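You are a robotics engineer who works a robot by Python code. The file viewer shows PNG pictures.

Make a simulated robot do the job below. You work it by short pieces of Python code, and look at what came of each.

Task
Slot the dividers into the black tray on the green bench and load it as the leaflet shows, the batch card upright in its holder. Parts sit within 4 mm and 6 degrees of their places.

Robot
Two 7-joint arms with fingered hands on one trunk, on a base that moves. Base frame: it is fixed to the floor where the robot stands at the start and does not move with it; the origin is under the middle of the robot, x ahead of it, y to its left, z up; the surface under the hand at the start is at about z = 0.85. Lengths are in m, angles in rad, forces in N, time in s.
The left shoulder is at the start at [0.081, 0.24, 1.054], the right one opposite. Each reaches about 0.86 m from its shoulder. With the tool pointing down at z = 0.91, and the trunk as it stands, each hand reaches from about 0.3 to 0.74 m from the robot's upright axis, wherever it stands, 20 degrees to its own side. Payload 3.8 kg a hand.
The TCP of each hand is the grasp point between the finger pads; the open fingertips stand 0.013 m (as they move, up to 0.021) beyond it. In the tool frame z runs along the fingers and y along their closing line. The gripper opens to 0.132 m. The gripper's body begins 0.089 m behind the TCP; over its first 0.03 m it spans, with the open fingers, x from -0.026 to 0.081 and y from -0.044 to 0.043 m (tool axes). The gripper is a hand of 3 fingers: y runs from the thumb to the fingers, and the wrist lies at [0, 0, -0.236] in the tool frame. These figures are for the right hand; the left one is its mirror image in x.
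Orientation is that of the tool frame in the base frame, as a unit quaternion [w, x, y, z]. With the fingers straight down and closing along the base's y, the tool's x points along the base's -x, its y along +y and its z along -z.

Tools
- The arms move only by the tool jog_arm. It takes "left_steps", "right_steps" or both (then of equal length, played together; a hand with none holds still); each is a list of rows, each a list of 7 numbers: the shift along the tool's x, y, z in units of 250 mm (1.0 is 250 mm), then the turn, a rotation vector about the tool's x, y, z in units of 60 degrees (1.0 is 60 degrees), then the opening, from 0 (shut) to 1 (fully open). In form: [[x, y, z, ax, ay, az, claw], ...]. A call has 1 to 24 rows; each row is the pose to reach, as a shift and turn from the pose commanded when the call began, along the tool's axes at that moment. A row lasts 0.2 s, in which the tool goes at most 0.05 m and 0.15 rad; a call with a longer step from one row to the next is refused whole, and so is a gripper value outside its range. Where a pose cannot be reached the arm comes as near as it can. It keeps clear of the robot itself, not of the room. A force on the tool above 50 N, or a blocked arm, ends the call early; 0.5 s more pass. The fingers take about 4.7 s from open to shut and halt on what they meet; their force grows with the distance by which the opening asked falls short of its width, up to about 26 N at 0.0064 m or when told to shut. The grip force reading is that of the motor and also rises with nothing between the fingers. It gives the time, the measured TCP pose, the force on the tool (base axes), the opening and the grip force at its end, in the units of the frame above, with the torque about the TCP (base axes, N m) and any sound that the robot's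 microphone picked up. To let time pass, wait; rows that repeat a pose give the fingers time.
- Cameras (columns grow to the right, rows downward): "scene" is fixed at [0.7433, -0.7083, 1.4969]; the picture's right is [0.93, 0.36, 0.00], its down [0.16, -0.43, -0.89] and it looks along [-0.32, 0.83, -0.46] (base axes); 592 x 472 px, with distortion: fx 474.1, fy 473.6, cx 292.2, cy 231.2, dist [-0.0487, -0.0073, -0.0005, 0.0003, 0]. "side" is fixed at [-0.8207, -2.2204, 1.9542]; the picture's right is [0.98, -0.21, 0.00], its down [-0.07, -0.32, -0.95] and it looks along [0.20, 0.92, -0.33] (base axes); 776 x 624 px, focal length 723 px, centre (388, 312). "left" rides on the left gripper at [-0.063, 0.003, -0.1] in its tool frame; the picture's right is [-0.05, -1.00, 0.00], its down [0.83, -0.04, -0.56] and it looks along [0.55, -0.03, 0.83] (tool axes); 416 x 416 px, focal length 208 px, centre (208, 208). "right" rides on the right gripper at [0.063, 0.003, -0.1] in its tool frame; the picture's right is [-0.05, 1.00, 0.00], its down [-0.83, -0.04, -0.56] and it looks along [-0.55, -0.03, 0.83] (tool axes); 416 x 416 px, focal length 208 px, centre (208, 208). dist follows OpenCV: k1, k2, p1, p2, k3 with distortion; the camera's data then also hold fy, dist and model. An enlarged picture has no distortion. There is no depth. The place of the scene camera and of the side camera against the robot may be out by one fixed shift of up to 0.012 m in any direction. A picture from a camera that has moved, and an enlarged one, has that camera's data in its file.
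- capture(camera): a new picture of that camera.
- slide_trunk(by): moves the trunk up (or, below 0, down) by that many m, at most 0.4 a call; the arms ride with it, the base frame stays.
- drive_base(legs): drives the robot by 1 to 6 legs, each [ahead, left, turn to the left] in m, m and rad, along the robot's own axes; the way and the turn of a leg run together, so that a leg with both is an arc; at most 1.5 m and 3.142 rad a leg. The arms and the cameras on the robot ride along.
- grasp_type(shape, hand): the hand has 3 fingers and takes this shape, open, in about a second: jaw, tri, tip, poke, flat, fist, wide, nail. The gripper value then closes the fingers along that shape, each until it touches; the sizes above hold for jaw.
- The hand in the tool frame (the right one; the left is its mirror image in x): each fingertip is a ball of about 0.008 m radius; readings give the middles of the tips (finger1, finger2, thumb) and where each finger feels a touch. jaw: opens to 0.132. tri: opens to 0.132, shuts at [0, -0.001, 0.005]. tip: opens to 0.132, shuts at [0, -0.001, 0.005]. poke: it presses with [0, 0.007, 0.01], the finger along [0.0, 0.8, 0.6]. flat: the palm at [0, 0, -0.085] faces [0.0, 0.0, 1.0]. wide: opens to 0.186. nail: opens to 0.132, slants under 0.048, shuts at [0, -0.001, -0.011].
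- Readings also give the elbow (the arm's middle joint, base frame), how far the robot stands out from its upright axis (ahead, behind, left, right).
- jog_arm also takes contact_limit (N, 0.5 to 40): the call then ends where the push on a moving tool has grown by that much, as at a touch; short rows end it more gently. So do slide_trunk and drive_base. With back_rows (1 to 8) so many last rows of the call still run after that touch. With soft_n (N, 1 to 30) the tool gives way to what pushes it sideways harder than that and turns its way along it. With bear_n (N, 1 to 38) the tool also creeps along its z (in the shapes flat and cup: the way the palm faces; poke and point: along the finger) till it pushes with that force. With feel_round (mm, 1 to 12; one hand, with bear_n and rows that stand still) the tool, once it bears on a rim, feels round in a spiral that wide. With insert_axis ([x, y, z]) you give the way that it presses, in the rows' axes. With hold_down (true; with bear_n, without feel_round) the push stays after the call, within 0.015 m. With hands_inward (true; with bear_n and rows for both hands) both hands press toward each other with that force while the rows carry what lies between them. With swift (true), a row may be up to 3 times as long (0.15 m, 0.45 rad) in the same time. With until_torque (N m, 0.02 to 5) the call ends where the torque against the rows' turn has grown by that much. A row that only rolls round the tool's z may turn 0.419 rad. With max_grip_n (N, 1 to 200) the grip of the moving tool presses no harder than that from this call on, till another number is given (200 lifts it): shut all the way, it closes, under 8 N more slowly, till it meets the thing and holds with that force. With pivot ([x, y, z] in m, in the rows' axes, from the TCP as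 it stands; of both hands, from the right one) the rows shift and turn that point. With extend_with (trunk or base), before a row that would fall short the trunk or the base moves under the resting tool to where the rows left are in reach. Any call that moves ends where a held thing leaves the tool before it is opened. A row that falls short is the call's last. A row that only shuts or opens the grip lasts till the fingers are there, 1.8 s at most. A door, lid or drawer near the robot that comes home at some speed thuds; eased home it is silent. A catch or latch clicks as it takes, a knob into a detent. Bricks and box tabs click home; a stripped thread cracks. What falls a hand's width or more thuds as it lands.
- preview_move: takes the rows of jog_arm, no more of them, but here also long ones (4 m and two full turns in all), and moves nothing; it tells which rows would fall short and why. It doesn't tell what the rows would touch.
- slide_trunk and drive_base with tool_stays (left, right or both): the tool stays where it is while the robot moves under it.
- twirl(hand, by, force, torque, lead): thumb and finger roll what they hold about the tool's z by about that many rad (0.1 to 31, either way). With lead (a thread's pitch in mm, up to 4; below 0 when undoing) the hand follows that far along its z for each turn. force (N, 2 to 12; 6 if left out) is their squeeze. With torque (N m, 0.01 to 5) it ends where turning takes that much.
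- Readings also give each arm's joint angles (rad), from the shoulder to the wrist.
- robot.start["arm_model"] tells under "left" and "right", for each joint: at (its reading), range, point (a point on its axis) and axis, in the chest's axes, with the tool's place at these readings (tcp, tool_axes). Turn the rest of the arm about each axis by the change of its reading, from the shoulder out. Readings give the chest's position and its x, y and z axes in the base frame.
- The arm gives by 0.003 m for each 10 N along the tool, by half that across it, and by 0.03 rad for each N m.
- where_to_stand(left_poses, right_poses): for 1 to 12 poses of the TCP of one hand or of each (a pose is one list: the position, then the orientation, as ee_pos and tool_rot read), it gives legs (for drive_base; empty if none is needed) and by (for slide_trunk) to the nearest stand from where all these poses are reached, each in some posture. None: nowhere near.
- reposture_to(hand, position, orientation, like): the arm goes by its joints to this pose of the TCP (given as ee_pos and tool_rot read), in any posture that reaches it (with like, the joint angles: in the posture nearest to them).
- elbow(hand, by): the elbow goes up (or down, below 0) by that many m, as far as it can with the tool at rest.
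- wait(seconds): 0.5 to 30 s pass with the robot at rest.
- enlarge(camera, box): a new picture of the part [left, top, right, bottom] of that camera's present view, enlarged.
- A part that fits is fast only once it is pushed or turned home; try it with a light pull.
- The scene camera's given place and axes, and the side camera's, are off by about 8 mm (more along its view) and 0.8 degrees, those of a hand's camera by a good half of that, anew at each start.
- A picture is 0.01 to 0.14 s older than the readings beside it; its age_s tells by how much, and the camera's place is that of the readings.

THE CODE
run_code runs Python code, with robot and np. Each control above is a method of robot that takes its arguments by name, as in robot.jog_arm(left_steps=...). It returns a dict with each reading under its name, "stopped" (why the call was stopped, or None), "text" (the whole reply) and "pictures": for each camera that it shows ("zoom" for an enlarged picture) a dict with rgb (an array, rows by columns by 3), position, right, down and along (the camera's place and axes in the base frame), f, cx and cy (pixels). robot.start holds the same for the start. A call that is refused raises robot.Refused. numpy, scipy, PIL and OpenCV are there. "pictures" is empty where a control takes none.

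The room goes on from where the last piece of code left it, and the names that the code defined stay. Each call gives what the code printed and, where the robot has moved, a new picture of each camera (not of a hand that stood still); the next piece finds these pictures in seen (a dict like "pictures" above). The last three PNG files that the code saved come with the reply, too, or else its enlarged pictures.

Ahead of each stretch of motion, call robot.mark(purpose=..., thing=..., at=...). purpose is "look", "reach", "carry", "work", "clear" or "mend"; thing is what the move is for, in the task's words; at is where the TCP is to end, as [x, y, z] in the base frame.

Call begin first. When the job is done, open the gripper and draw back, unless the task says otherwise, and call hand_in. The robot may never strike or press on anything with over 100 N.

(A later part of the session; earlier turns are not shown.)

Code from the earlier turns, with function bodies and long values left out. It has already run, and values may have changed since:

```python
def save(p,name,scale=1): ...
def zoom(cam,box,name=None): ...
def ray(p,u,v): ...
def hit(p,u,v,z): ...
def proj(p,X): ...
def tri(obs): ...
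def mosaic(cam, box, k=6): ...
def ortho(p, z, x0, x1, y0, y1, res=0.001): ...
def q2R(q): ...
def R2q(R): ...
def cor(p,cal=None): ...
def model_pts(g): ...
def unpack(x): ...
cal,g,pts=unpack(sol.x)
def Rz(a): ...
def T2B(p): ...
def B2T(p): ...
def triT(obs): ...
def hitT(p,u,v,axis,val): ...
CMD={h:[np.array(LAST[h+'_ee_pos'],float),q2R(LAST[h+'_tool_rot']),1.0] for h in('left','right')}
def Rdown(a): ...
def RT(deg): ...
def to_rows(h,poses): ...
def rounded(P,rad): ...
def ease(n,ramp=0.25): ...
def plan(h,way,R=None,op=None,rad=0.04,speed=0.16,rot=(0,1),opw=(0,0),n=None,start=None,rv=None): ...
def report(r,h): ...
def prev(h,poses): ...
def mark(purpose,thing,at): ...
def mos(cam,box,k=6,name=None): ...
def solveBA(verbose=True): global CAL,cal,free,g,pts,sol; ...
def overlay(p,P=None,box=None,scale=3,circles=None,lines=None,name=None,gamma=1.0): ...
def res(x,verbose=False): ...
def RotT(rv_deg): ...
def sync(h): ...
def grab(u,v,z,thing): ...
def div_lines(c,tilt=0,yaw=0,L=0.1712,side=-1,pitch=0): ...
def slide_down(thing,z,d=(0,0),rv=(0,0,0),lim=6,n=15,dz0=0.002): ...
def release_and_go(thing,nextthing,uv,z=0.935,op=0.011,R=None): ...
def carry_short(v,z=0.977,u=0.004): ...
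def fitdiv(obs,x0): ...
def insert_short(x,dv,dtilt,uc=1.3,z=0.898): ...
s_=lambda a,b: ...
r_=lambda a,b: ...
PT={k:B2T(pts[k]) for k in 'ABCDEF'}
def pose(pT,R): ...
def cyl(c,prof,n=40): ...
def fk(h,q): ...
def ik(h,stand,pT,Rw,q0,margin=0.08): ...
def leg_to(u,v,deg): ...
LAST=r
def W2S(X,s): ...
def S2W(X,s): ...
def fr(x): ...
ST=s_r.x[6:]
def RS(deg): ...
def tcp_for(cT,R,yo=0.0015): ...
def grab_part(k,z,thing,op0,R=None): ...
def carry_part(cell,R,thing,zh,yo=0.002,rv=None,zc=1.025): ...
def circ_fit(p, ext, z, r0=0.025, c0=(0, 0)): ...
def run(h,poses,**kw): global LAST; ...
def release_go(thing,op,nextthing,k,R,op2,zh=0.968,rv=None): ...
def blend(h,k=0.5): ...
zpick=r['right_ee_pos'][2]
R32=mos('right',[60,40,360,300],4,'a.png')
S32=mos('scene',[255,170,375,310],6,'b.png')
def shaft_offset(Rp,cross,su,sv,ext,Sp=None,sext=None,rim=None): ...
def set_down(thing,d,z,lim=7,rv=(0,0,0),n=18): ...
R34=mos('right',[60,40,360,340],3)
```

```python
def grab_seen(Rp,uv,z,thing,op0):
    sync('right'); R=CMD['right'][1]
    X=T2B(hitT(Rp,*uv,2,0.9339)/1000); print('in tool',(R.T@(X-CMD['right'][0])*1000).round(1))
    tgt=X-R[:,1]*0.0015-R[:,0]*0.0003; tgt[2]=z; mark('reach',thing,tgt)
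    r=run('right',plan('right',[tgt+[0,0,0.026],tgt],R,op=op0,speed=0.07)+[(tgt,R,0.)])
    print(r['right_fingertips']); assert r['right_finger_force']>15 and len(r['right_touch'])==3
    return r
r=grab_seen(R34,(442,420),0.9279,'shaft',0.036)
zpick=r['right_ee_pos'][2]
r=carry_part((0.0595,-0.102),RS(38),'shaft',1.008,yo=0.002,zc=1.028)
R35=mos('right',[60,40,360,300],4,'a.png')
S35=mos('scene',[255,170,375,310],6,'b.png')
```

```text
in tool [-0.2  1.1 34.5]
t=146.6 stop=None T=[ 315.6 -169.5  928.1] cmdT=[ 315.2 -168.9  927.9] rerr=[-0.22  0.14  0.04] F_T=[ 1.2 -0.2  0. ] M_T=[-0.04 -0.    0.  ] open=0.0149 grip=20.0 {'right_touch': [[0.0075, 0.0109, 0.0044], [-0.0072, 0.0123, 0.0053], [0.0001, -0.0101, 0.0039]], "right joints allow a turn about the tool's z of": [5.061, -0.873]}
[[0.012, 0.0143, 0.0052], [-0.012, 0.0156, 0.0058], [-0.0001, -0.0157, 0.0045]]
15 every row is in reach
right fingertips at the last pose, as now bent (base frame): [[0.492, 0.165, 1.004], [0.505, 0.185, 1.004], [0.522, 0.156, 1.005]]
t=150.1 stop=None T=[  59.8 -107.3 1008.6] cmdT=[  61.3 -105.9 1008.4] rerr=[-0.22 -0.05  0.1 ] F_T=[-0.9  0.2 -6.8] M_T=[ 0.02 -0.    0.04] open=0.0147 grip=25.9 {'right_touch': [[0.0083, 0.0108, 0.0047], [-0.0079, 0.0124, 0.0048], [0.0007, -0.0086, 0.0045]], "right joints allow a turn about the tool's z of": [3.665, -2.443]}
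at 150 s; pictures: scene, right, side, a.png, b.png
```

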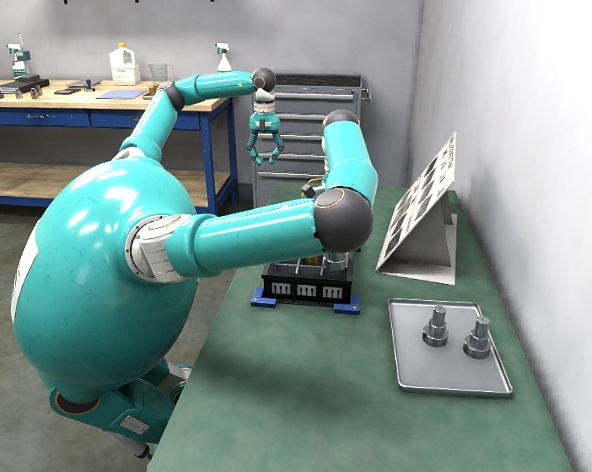

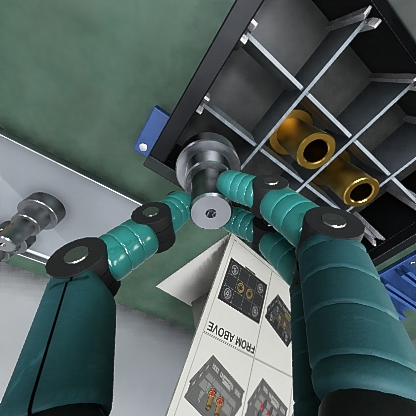

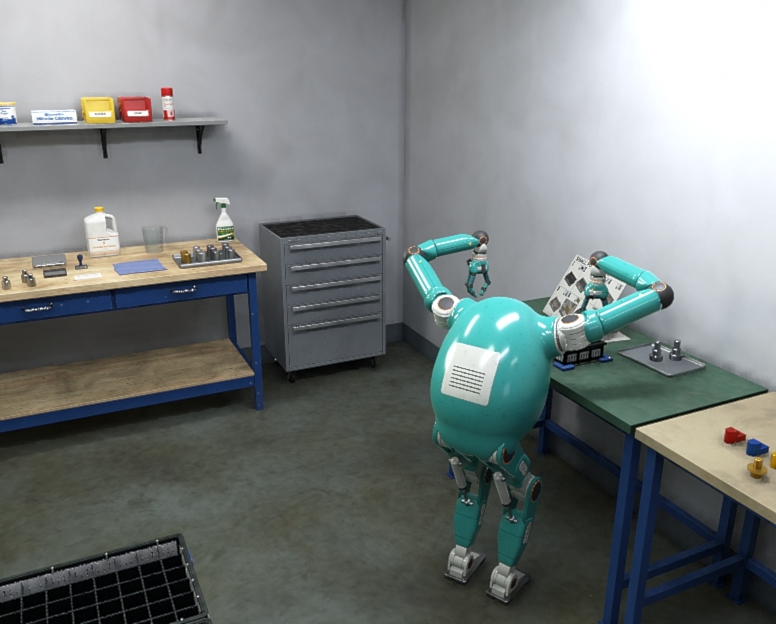

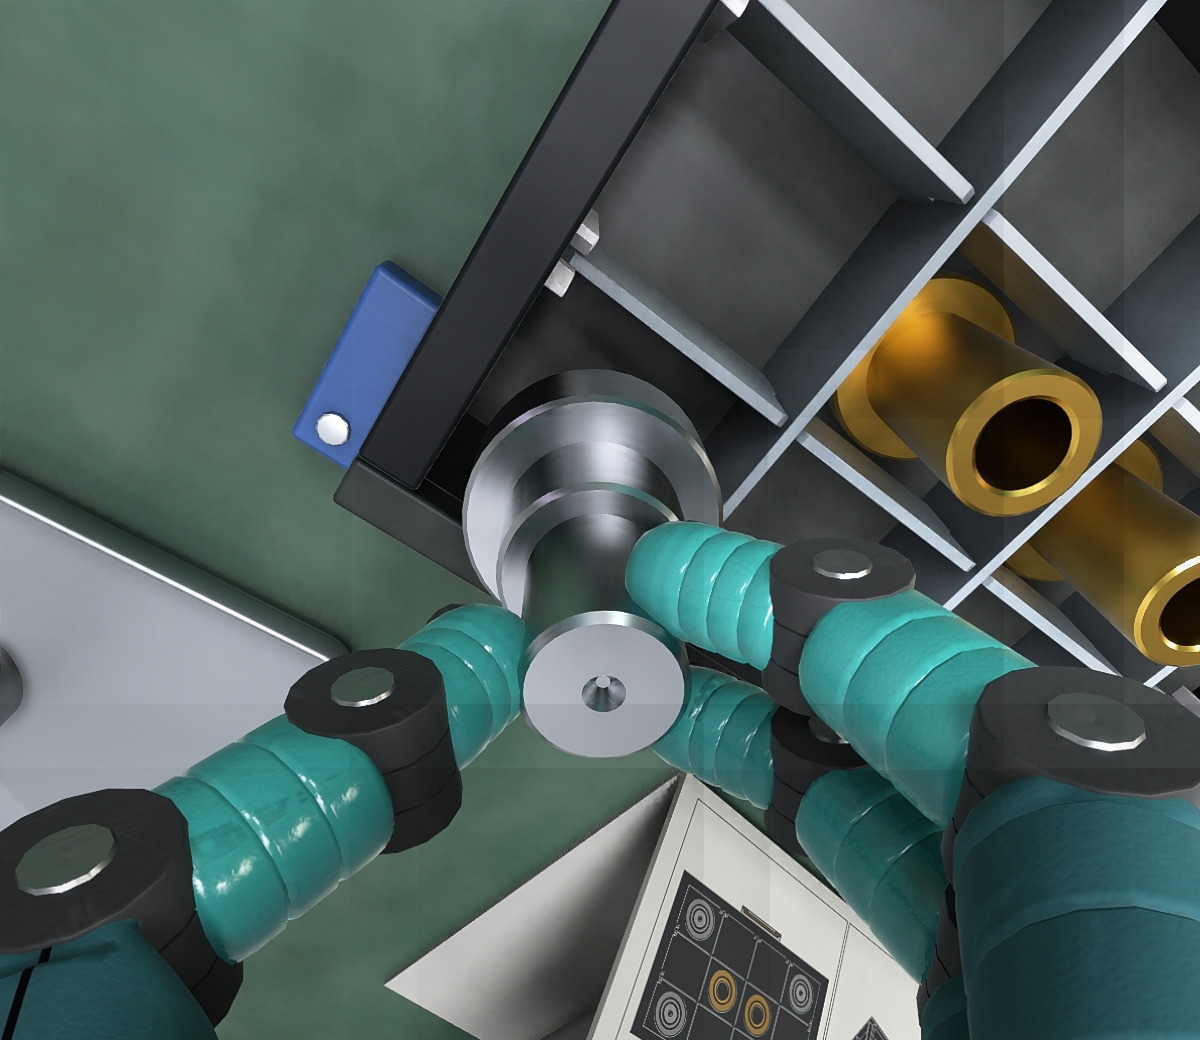

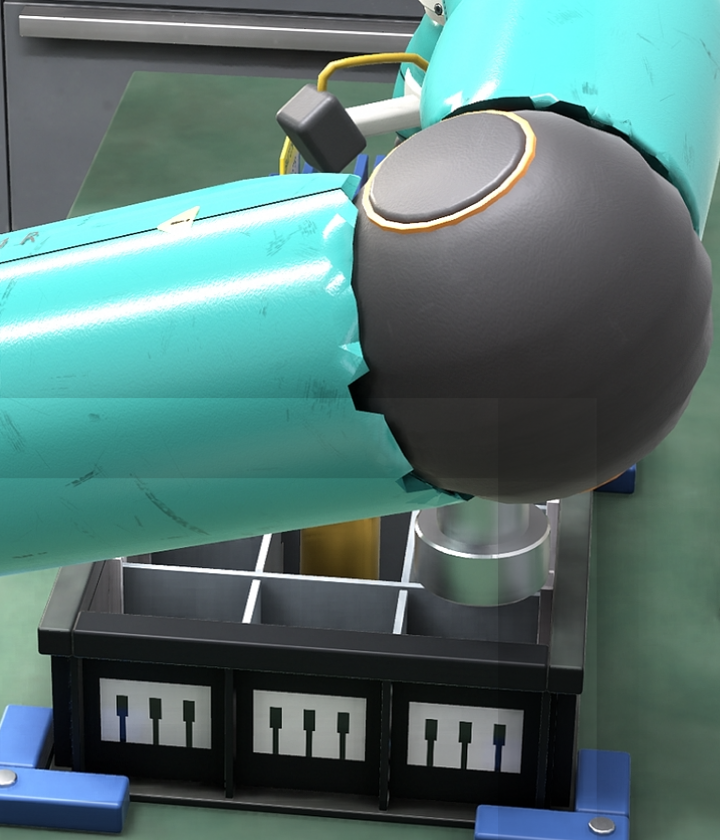

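```python
d=shaft_offset(R35,(794,430),1,-1,{'l':463,'r':722,'t':395},S35,{'l':414,'r':551,'b':559},rim=(421,489))
assert np.abs(d).max()<0.004
lag=B2T(CMD['right'][0])-B2T(LAST['right_ee_pos'])
r=set_down('shaft',d-0.3*lag[:2],zpick-0.0028)
R36=mos('right',[60,40,360,300],3,'a.png')
```

```text
cross [ 30.7 -68.  904.4] cell [  59.9 -102.2] foot [  61.5 -106.3   25. ] d [-1.6  4.1]
rim - cross [ 56.8 -67.8  22. ]
scene [  60.5 -104.5   25.2] d [-1.05  2.5 ]
[-1.325  3.54 ]
t=154.8 stop=stopped in row 18 (right hand): the force on the tool changed by as much as was asked; the commanded pose now lies on the row's line, as far along as the tool got T=[  59.3 -104.8  928.6] cmdT=[  58.1 -104.2  925.3] rerr=[-0.14  0.09  0.1 ] F_T=[-0.4 -0.2 -5.1] M_T=[-0.03  0.05  0.  ] open=0.0151 grip=25.8 {'right_touch': [[0.0078, 0.011, 0.0052], [-0.0079, 0.0109, 0.0039], [0.0004, -0.0099, 0.0042]], "right joints allow a turn about the tool's z of": [3.491, -2.443], 'stopped in row 18 (right hand)': "the force on the tool changed by as much as was asked; the commanded pose now lies on the row's line, as far along as the tool got"}
at 155 s; pictures: scene, right, side, a.png
```

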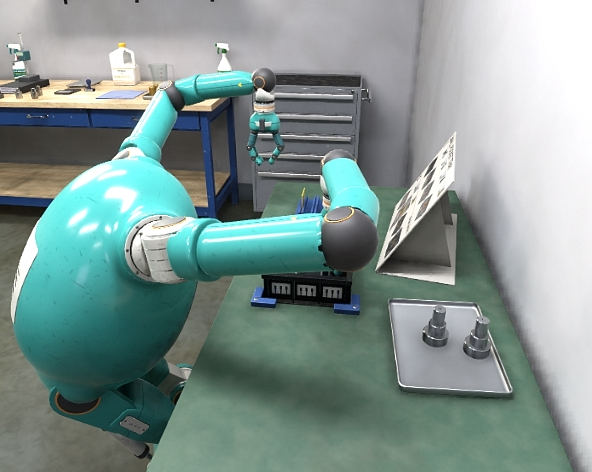

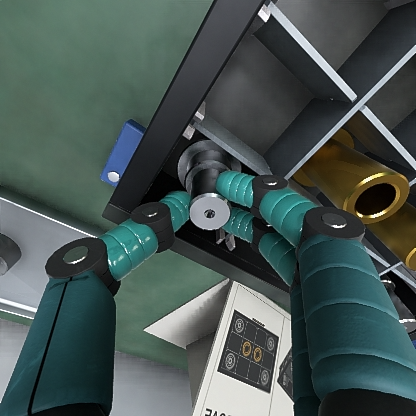

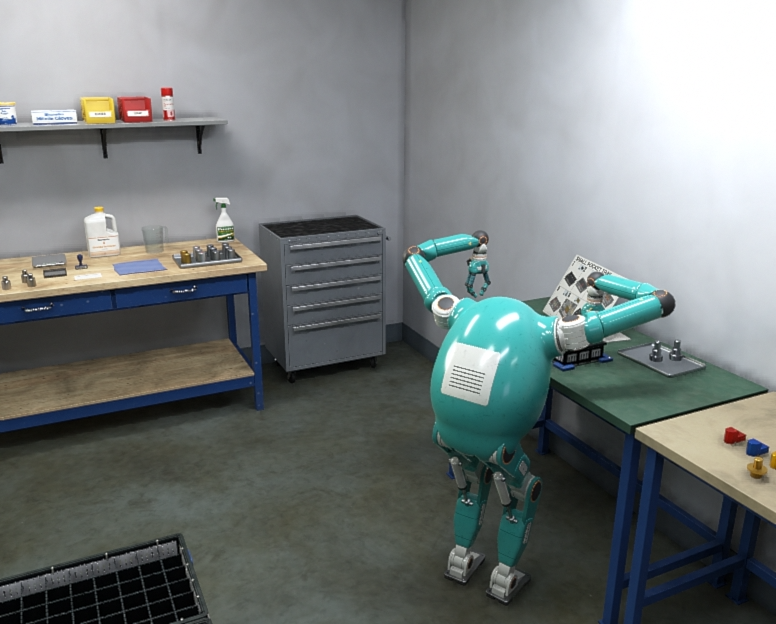

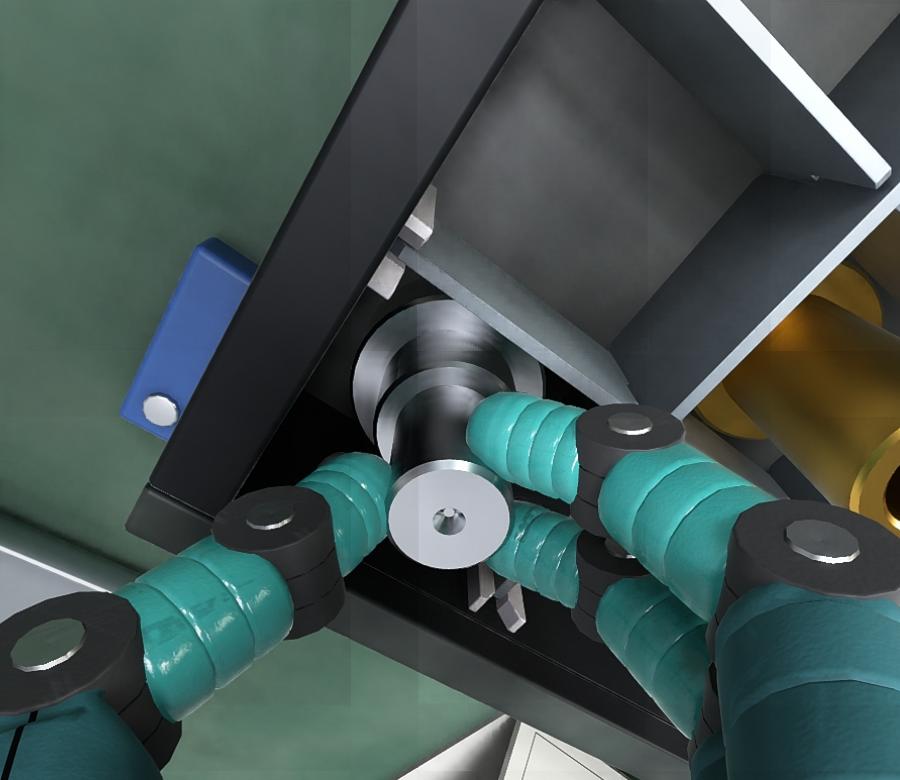

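```python
r=release_go('shaft',0.029,'shaft','D',RS(-20),0.036)
R37=mos('right',[60,40,360,340],3)
overlay(R37,lines=[W2S(L,ST) for k in 'CD' for L in cyl(PT[k],[(0.0118,0.0005)])],scale=1,name='a.png');
```

```text
t=156.0 stop=None T=[  59.3 -104.7  928.6] cmdT=[  59.3 -104.8  928.6] rerr=[-0.11 -0.03  0.1 ] F_T=[ 0.3 -0.2  0.8] M_T=[ 0.    0.02 -0.02] open=0.0285 grip=0.1 {'left_mean force': [0.23, -0.21, -0.14], 'right_mean force': [-0.24, -0.2, -0.53], "right joints allow a turn about the tool's z of": [3.491, -2.443]}
15 every row is in reach
right fingertips at the last pose, as now bent (base frame): [[0.818, 0.102, 0.963], [0.842, 0.101, 0.963], [0.825, 0.056, 0.964]]
t=159.4 stop=None T=[ 348.5 -261.8  967.4] cmdT=[ 350.4 -263.4  968.4] rerr=[-0.25 -0.05  0.35] F_T=[ 0.3 -0.3  0.5] M_T=[-0.01 -0.04  0.01] open=0.0344 grip=0.2 {"right joints allow a turn about the tool's z of": [3.665, -2.269]}
at 159 s; pictures: scene, right, side, a.png
```

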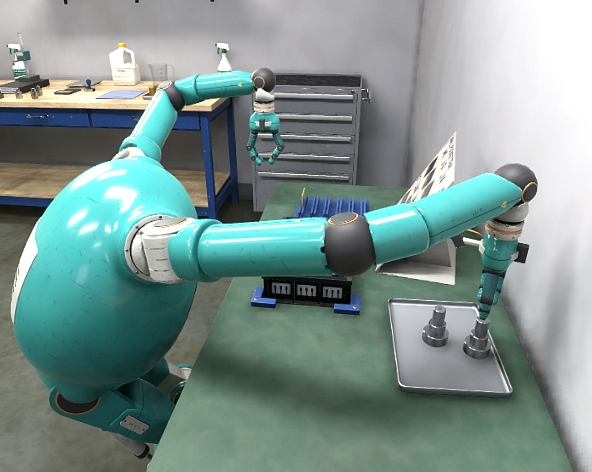

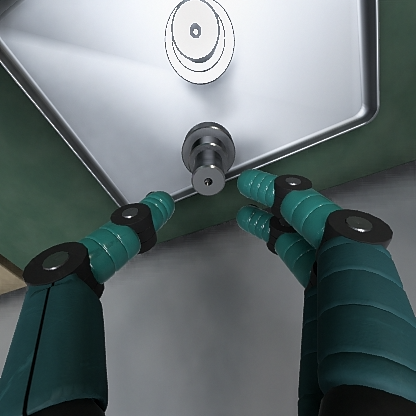

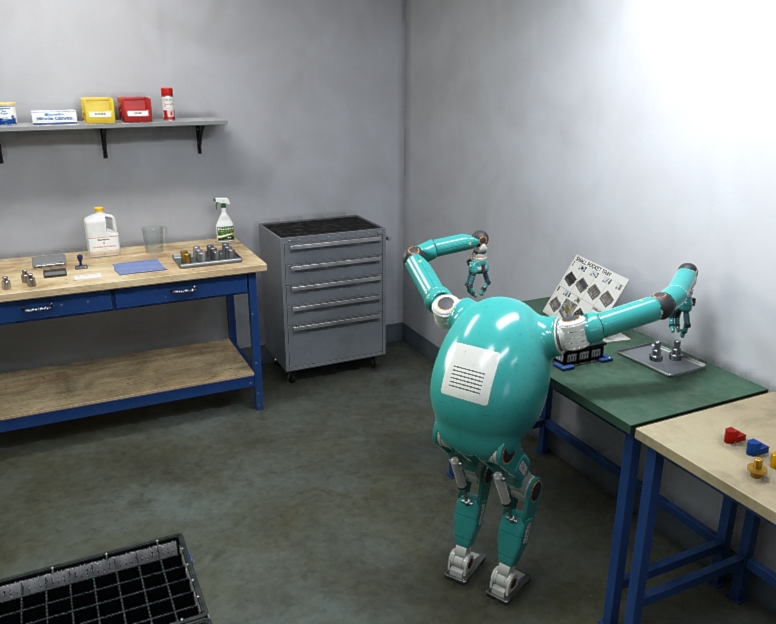

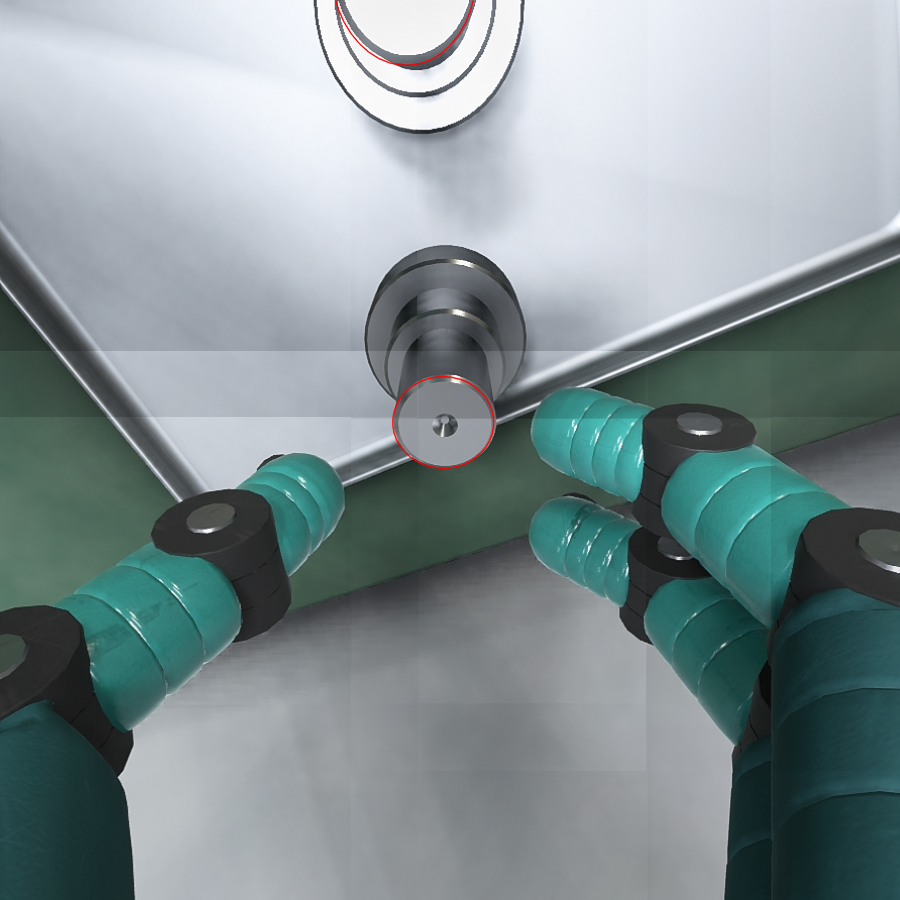

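```python
r=grab_seen(R37,(444.5,425),0.9275,'shaft',0.036)
zpick=r['right_ee_pos'][2]
r=carry_part((-0.057,-0.101),RS(-38),'shaft',1.008,yo=0.0015,zc=1.028)
print(r['right_joint angles'])
R38=mos('right',[60,40,360,300],4,'a.png')
S38=mos('scene',[255,170,375,310],6,'b.png')
```

```text
in tool [-2.4  1.1 33.5]
t=162.0 stop=None T=[ 351.8 -266.5  928. ] cmdT=[ 350.9 -263.1  927.5] rerr=[-0.25 -0.05  0.35] F_T=[ 0.7 -1.3 -0.3] M_T=[ 0.02 -0.01 -0.02] open=0.0144 grip=18.0 {'right_touch': [[0.0078, 0.0132, 0.0048], [-0.007, 0.0116, 0.0053], [0.0, -0.0075, 0.0045]], "right joints allow a turn about the tool's z of": [3.665, -2.269]}
[[0.0123, 0.0164, 0.0049], [-0.0116, 0.015, 0.0047], [0.0003, -0.014, 0.0038]]
22 every row is in reach
right fingertips at the last pose, as now bent (base frame): [[0.393, 0.16, 1.004], [0.414, 0.149, 1.004], [0.391, 0.127, 1.005]]
t=166.7 stop=None T=[ -55.7 -108.  1009.2] cmdT=[ -57.4 -105.2 1008.4] rerr=[-0.26  0.25  0.17] F_T=[-0.5  0.  -5.6] M_T=[-0.    0.03  0.  ] open=0.0144 grip=26.4 {'right_touch': [[0.0077, 0.0128, 0.0044], [-0.0074, 0.0119, 0.0032], [0.0001, -0.0074, 0.0037]], "right joints allow a turn about the tool's z of": [1.92, -4.363]}
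[2.454, 1.274, -1.311, 2.276, 2.171, -1.588, 1.159]
at 167 s; pictures: scene, right, side, a.png, b.png
```

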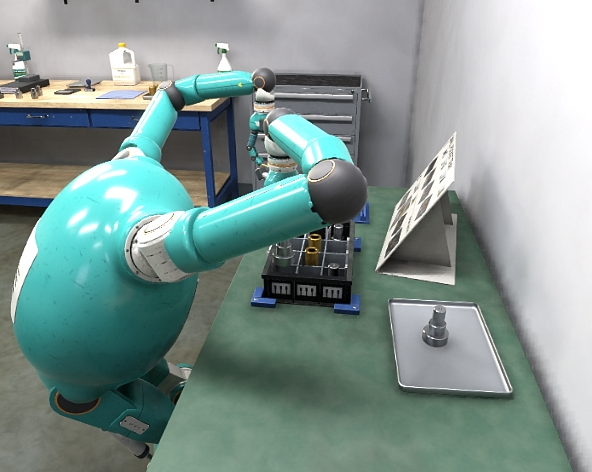

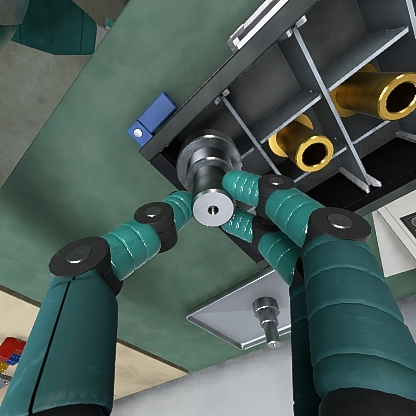

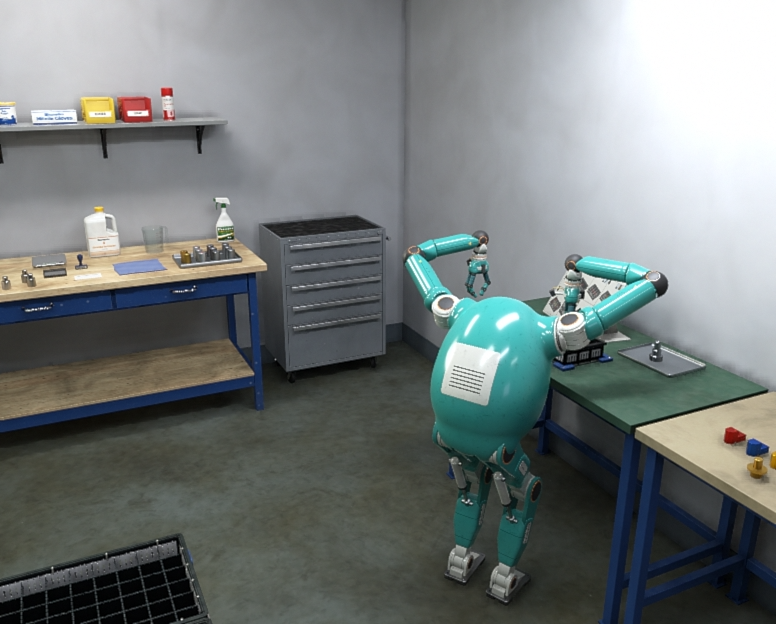

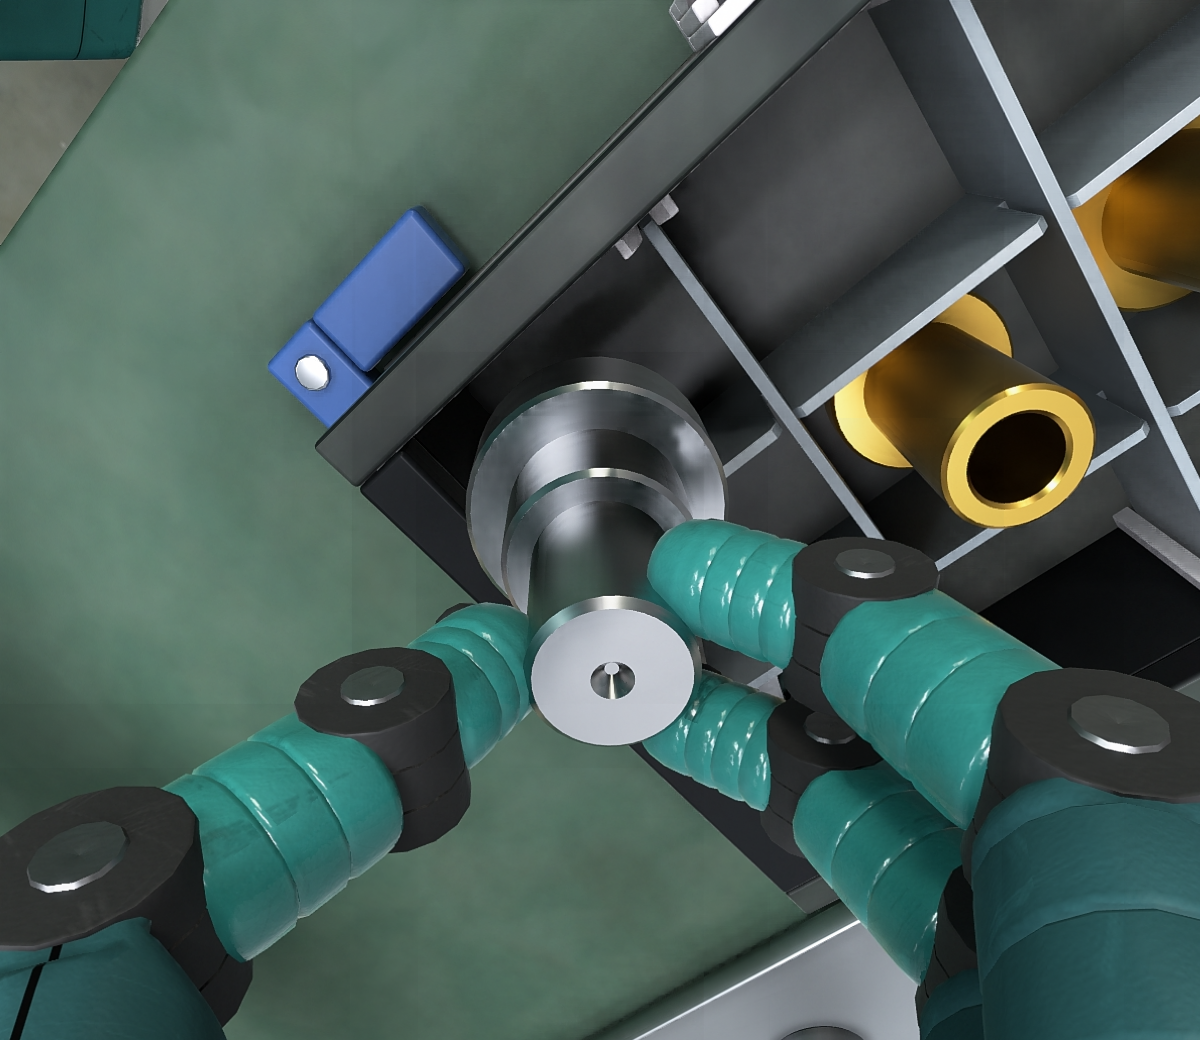

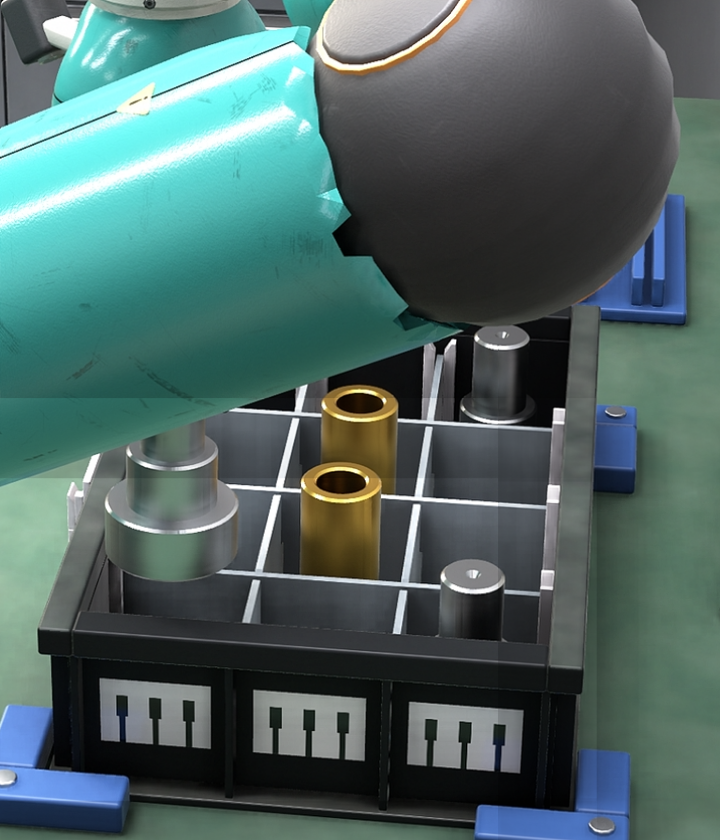

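```python
print('placed',hitT(S38,502,335,2,0.9335),hitT(S38,473,574,2,0.9335),hitT(S38,360,402,2,0.9305),hitT(S38,342,482,2,0.9305))
d=shaft_offset(R38,(789,422),-1,-1,{'l':467,'r':727,'t':381},S38,{'l':105,'r':238,'b':535},rim=(410,440))
assert np.abs(d).max()<0.004
r=set_down('shaft',d,zpick-0.002)
R39=mos('right',[60,40,360,300],3,'a.png')
```

```text
placed [ 58.6  99.9 933.5] [  57.8 -101.8  933.5] [  2.6  35.  930.5] [  1.9 -33.7 930.5]
cross [-27.1 -68.  904.4] cell [ -56.3 -102.2] foot [ -55.8 -104.4   24.7] d [-0.5  2.2]
rim - cross [-58.7 -64.9  22. ]
scene [ -55.5 -104.6   24.8] d [-1.45  2.6 ]
[-0.975  2.34 ]
t=171.5 stop=stopped in row 18 (right hand): the force on the tool changed by as much as was asked; the commanded pose now lies on the row's line, as far along as the tool got T=[ -57.2 -105.3  928. ] cmdT=[ -56.6 -105.6  926. ] rerr=[-0.21  0.35  0.17] F_T=[-0.9  0.1 -2.9] M_T=[ 0.04 -0.02  0.01] open=0.0143 grip=25.8 {'right_touch': [[0.008, 0.0124, 0.0052], [-0.0073, 0.0116, 0.0035], [0.0, -0.008, 0.0045]], "right joints allow a turn about the tool's z of": [1.92, -4.363], 'stopped in row 18 (right hand)': "the force on the tool changed by as much as was asked; the commanded pose now lies on the row's line, as far along as the tool got"}
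at 171 s; pictures: scene, right, side, a.png
```

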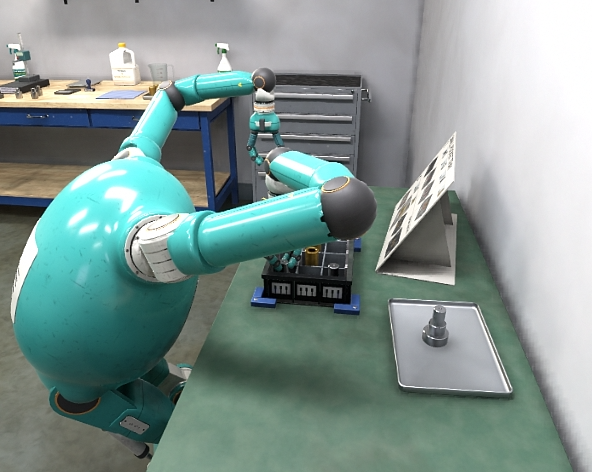

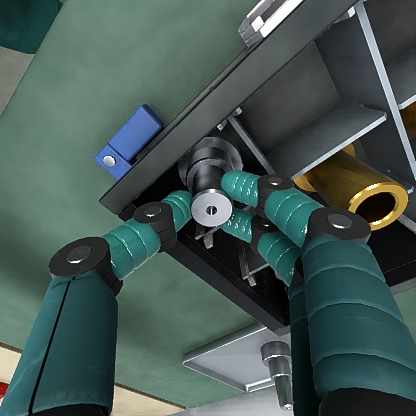

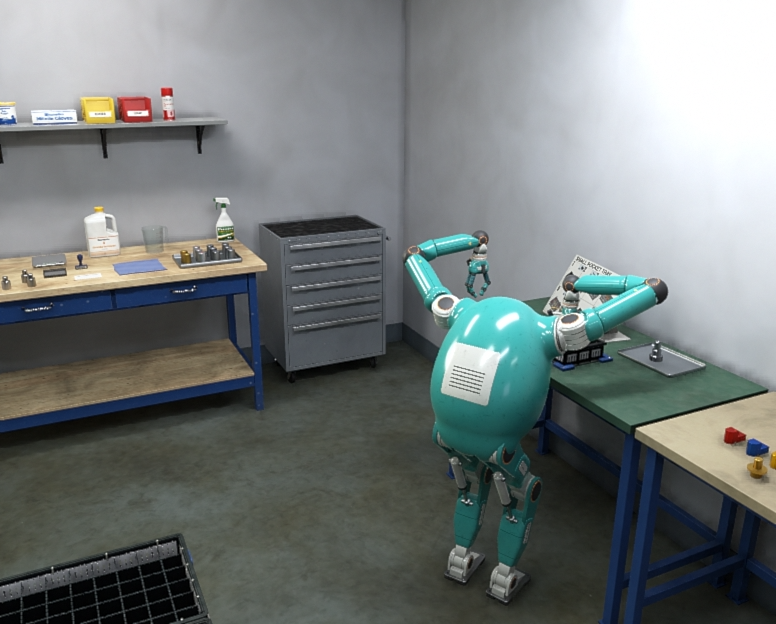

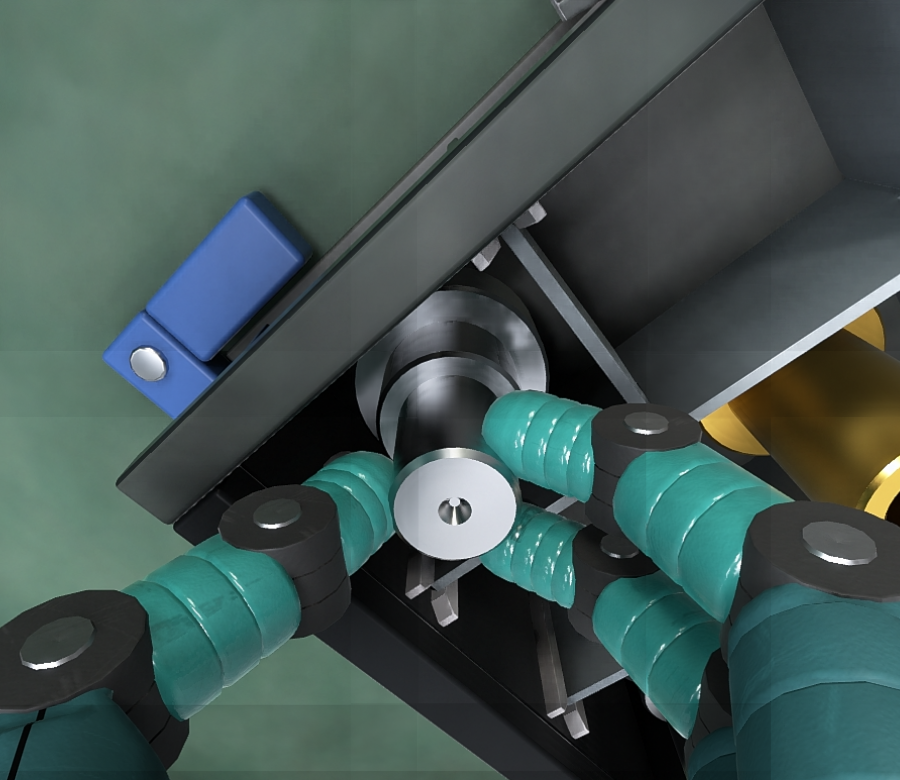

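```python
print('top vs screw',hitT(R39,455,511,2,0.9339)-hitT(R39,148,363,2,0.8673)+B2T(pts['Snr'])*1000)
r=release_go('shaft',0.029,'shaft','C',RS(-105),0.036)
R40=mos('right',[60,40,360,340],3)
overlay(R40,lines=[W2S(L,ST) for k in 'C' for L in cyl(PT[k],[(0.0118,0.0005)])],scale=1,name='a.png');
```

```text
top vs screw [ -55.4352 -100.6117  933.5451]
t=172.7 stop=None T=[ -57.1 -105.3  929. ] cmdT=[ -57.2 -105.3  928. ] rerr=[-0.21  0.35  0.17] F_T=[ 0.1 -0.5 -0.5] M_T=[-0.   -0.02  0.  ] open=0.0294 grip=0.2 {'left_mean force': [0.15, 0.22, 0.14], 'right_mean force': [0.07, -0.67, -0.74], "right joints allow a turn about the tool's z of": [1.92, -4.363]}
15 every row is in reach
right fingertips at the last pose, as now bent (base frame): [[0.769, 0.1, 0.963], [0.769, 0.076, 0.963], [0.722, 0.089, 0.964]]
t=176.2 stop=None T=[ 272.6 -234.7  968.6] cmdT=[ 272.6 -236.9  968.4] rerr=[-0.16  0.04  0.2 ] F_T=[1.  0.2 0.5] M_T=[-0.    0.04 -0.01] open=0.0352 grip=0.1 {"right joints allow a turn about the tool's z of": [1.745, -4.189]}
at 176 s; pictures: scene, right, side, a.png
```

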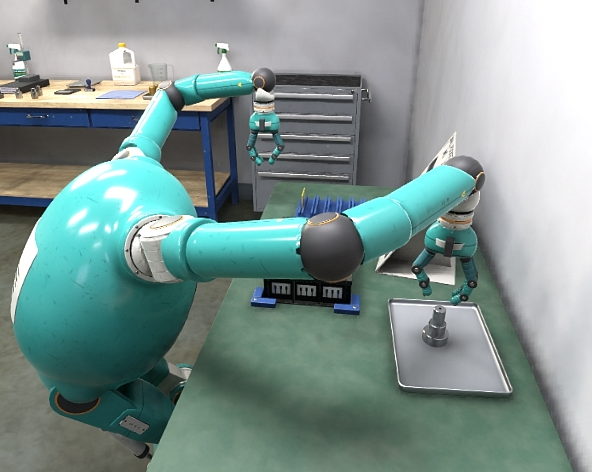

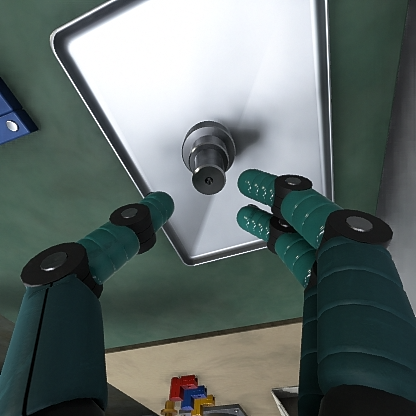

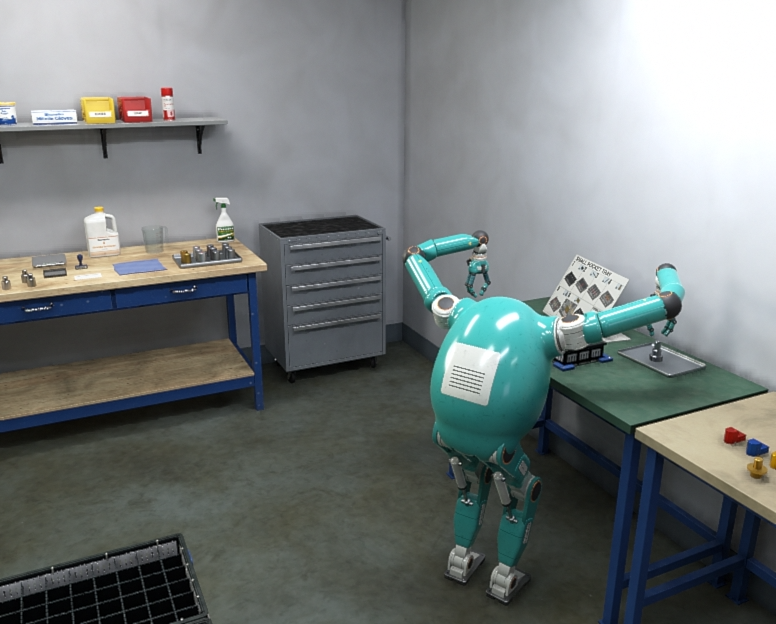

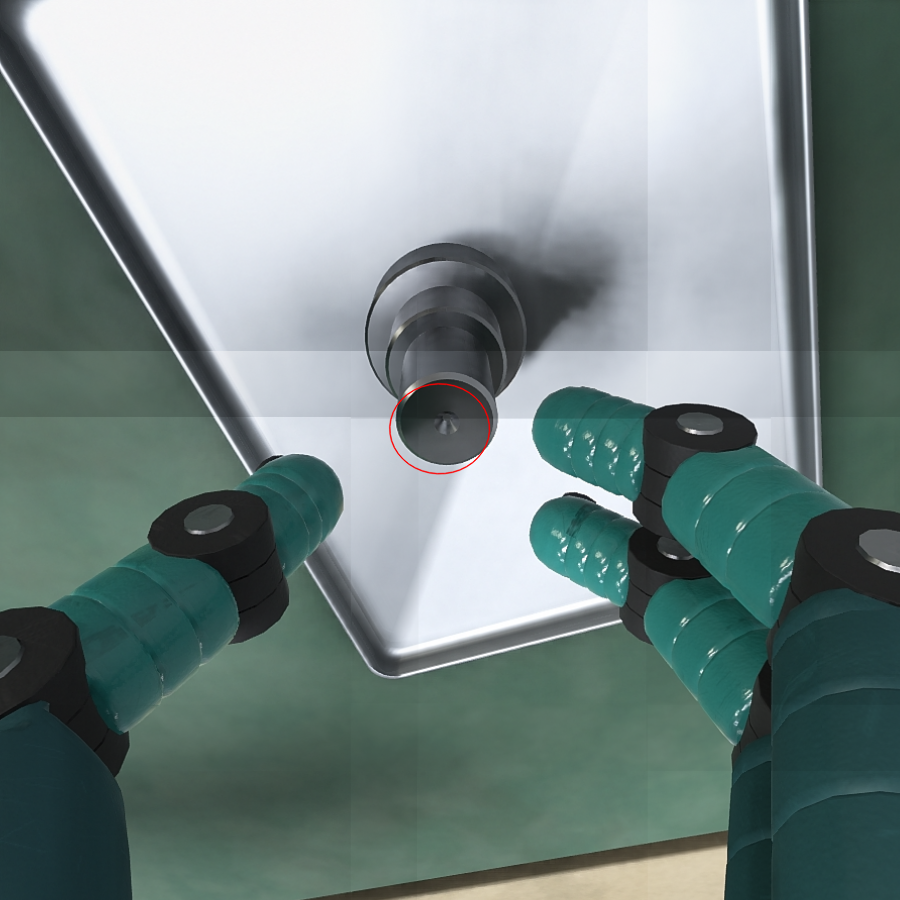

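```python
r=grab_seen(R40,(446,422),0.9277,'shaft',0.036)
zpick=r['right_ee_pos'][2]
r=carry_part((-0.057,0.101),RS(-140),'shaft',1.008,yo=0.0015,zc=1.028)
print(r['right_joint angles'])
R41=mos('right',[60,40,360,300],4,'a.png')
S41=mos('scene',[255,170,375,310],6,'b.png')
```

```text
in tool [ 0.1  3.7 34.7]
t=179.2 stop=None T=[ 276.3 -236.1  926.6] cmdT=[ 274.8 -235.4  927.7] rerr=[-0.26 -0.02  0.2 ] F_T=[-0.7  0.1  0. ] M_T=[-0.02  0.    0.  ] open=0.0153 grip=26.2 {'right_touch': [[0.0082, 0.008, 0.0056], [-0.009, 0.0101, 0.0043], [-0.0001, -0.0116, 0.0034]], "right joints allow a turn about the tool's z of": [1.745, -4.189]}
[[0.0119, 0.0115, 0.0047], [-0.0117, 0.014, 0.0055], [0.0004, -0.0175, 0.0024]]
24 every row is in reach
right fingertips at the last pose, as now bent (base frame): [[0.364, 0.341, 1.002], [0.352, 0.32, 1.002], [0.334, 0.348, 1.004]]
t=184.3 stop=None T=[ -59.5   96.7 1006.8] cmdT=[ -58.7   99.1 1008.4] rerr=[-0.05  0.22  0.15] F_T=[ 0.2 -0.3 -5.6] M_T=[0.01 0.01 0.02] open=0.0149 grip=26.1 {'right_touch': [[0.0083, 0.0089, 0.0053], [-0.0081, 0.0098, 0.0053], [-0.0004, -0.0114, 0.0041]], "right joints allow a turn about the tool's z of": [0.349, -5.934]}
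[2.562, 0.668, -1.525, 1.604, 2.117, -1.511, 2.819]
at 184 s; pictures: scene, right, side, a.png, b.png
```

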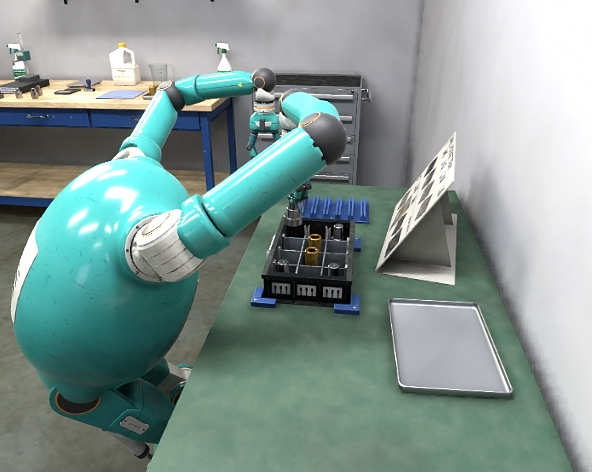

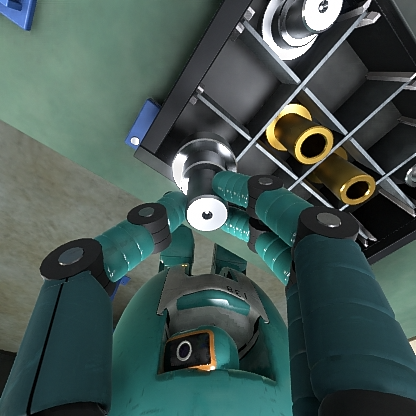

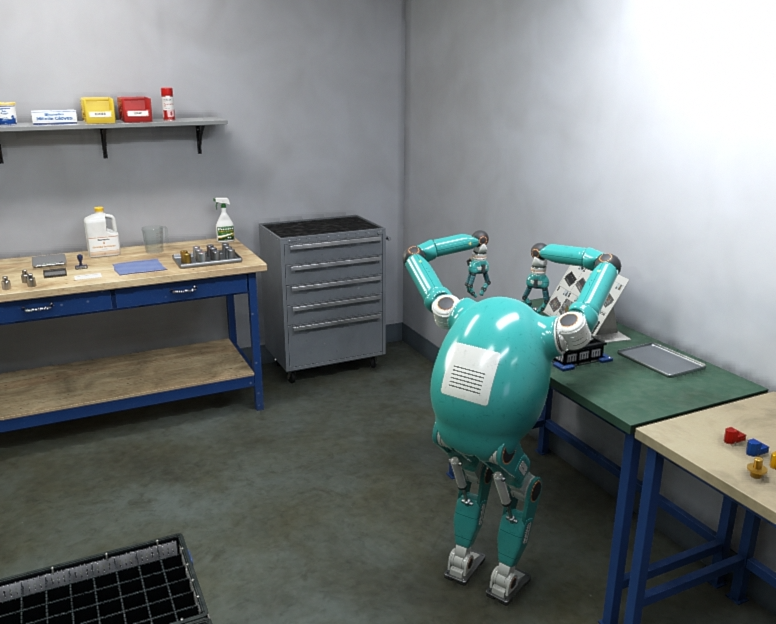

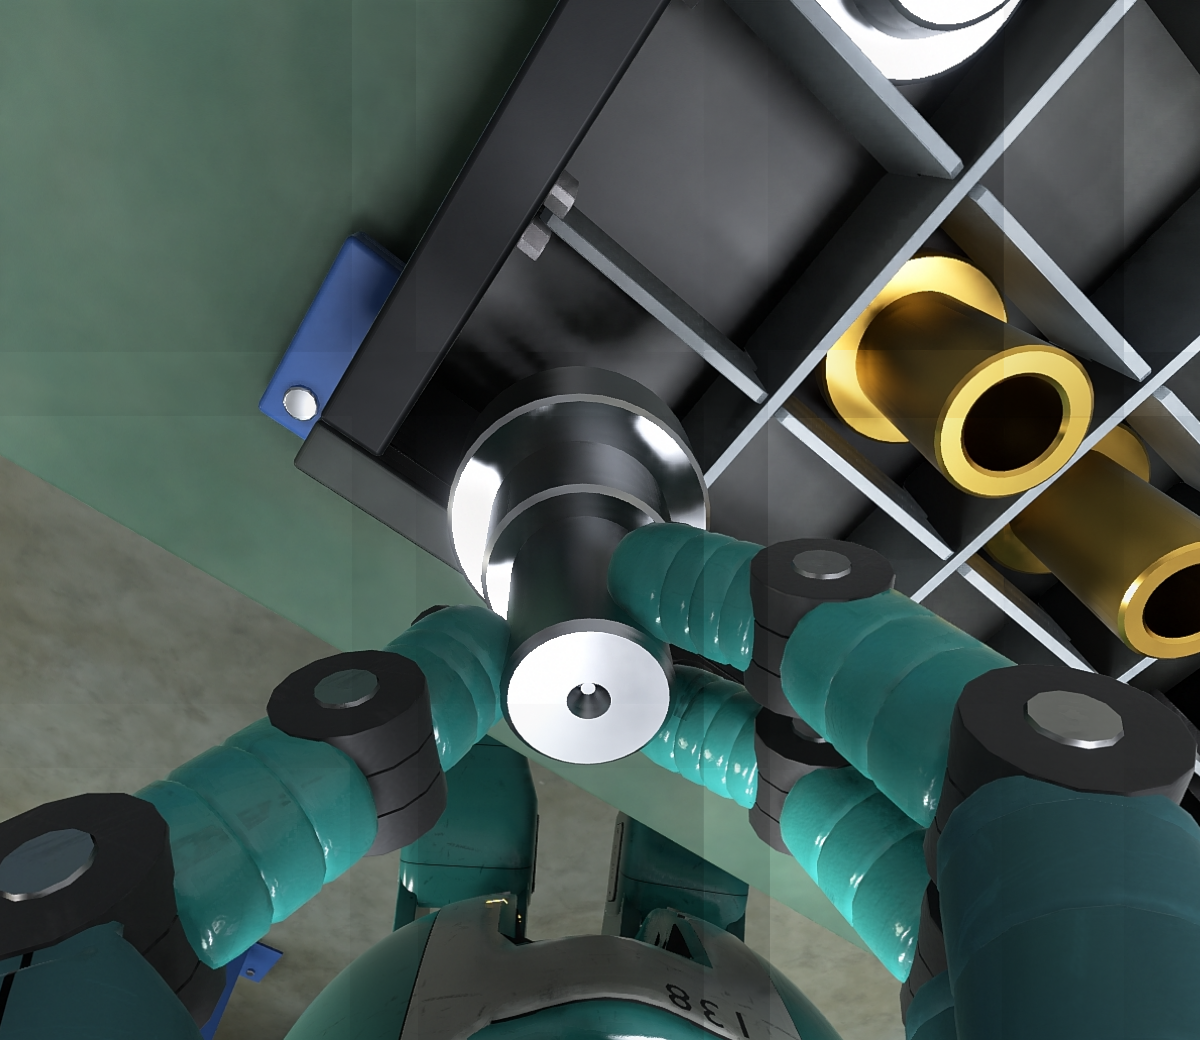

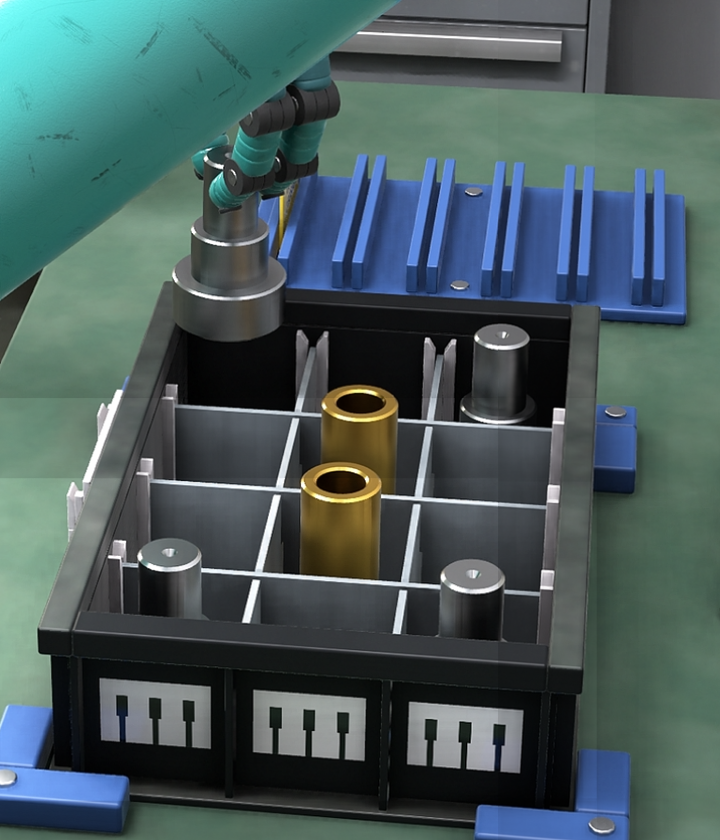

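```python
print('placed',hitT(S41,169,552,2,0.9335))
d=shaft_offset(R41,(772,407),-1,1,{'l':449,'r':710,'t':393},S41,{'l':172.5,'r':287,'b':299},rim=(384,455))
assert np.abs(d).max()<0.005
lag=B2T(CMD['right'][0])-B2T(LAST['right_ee_pos'])
r=set_down('shaft',d-0.2*lag[:2],zpick-0.002)
R42=mos('right',[60,40,360,300],3,'a.png')
```

```text
placed [ -57.2 -101.3  933.5]
cross [-27.1  66.5 904.4] cell [-56.3 100.7] foot [-60.4  97.6  24.7] d [4.1 3.1]
rim - cross [-57.   67.2  22. ]
scene [-60.8  96.9  25. ] d [3.85 4.1 ]
[3.975 3.45 ]
t=189.1 stop=stopped in row 18 (right hand): the force on the tool changed by as much as was asked; the commanded pose now lies on the row's line, as far along as the tool got T=[-54.9 100.8 927.4] cmdT=[-55.7  99.7 924.6] rerr=[-0.05  0.22  0.15] F_T=[-1.1  0.8 -5. ] M_T=[0.   0.   0.01] open=0.0153 grip=26.5 {'right_touch': [[0.0082, 0.0085, 0.005], [-0.0075, 0.0101, 0.0049], [-0.0001, -0.0108, 0.0041]], "right joints allow a turn about the tool's z of": [0.524, -5.934], 'stopped in row 18 (right hand)': "the force on the tool changed by as much as was asked; the commanded pose now lies on the row's line, as far along as the tool got"}
at 189 s; pictures: scene, right, side, a.png
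```

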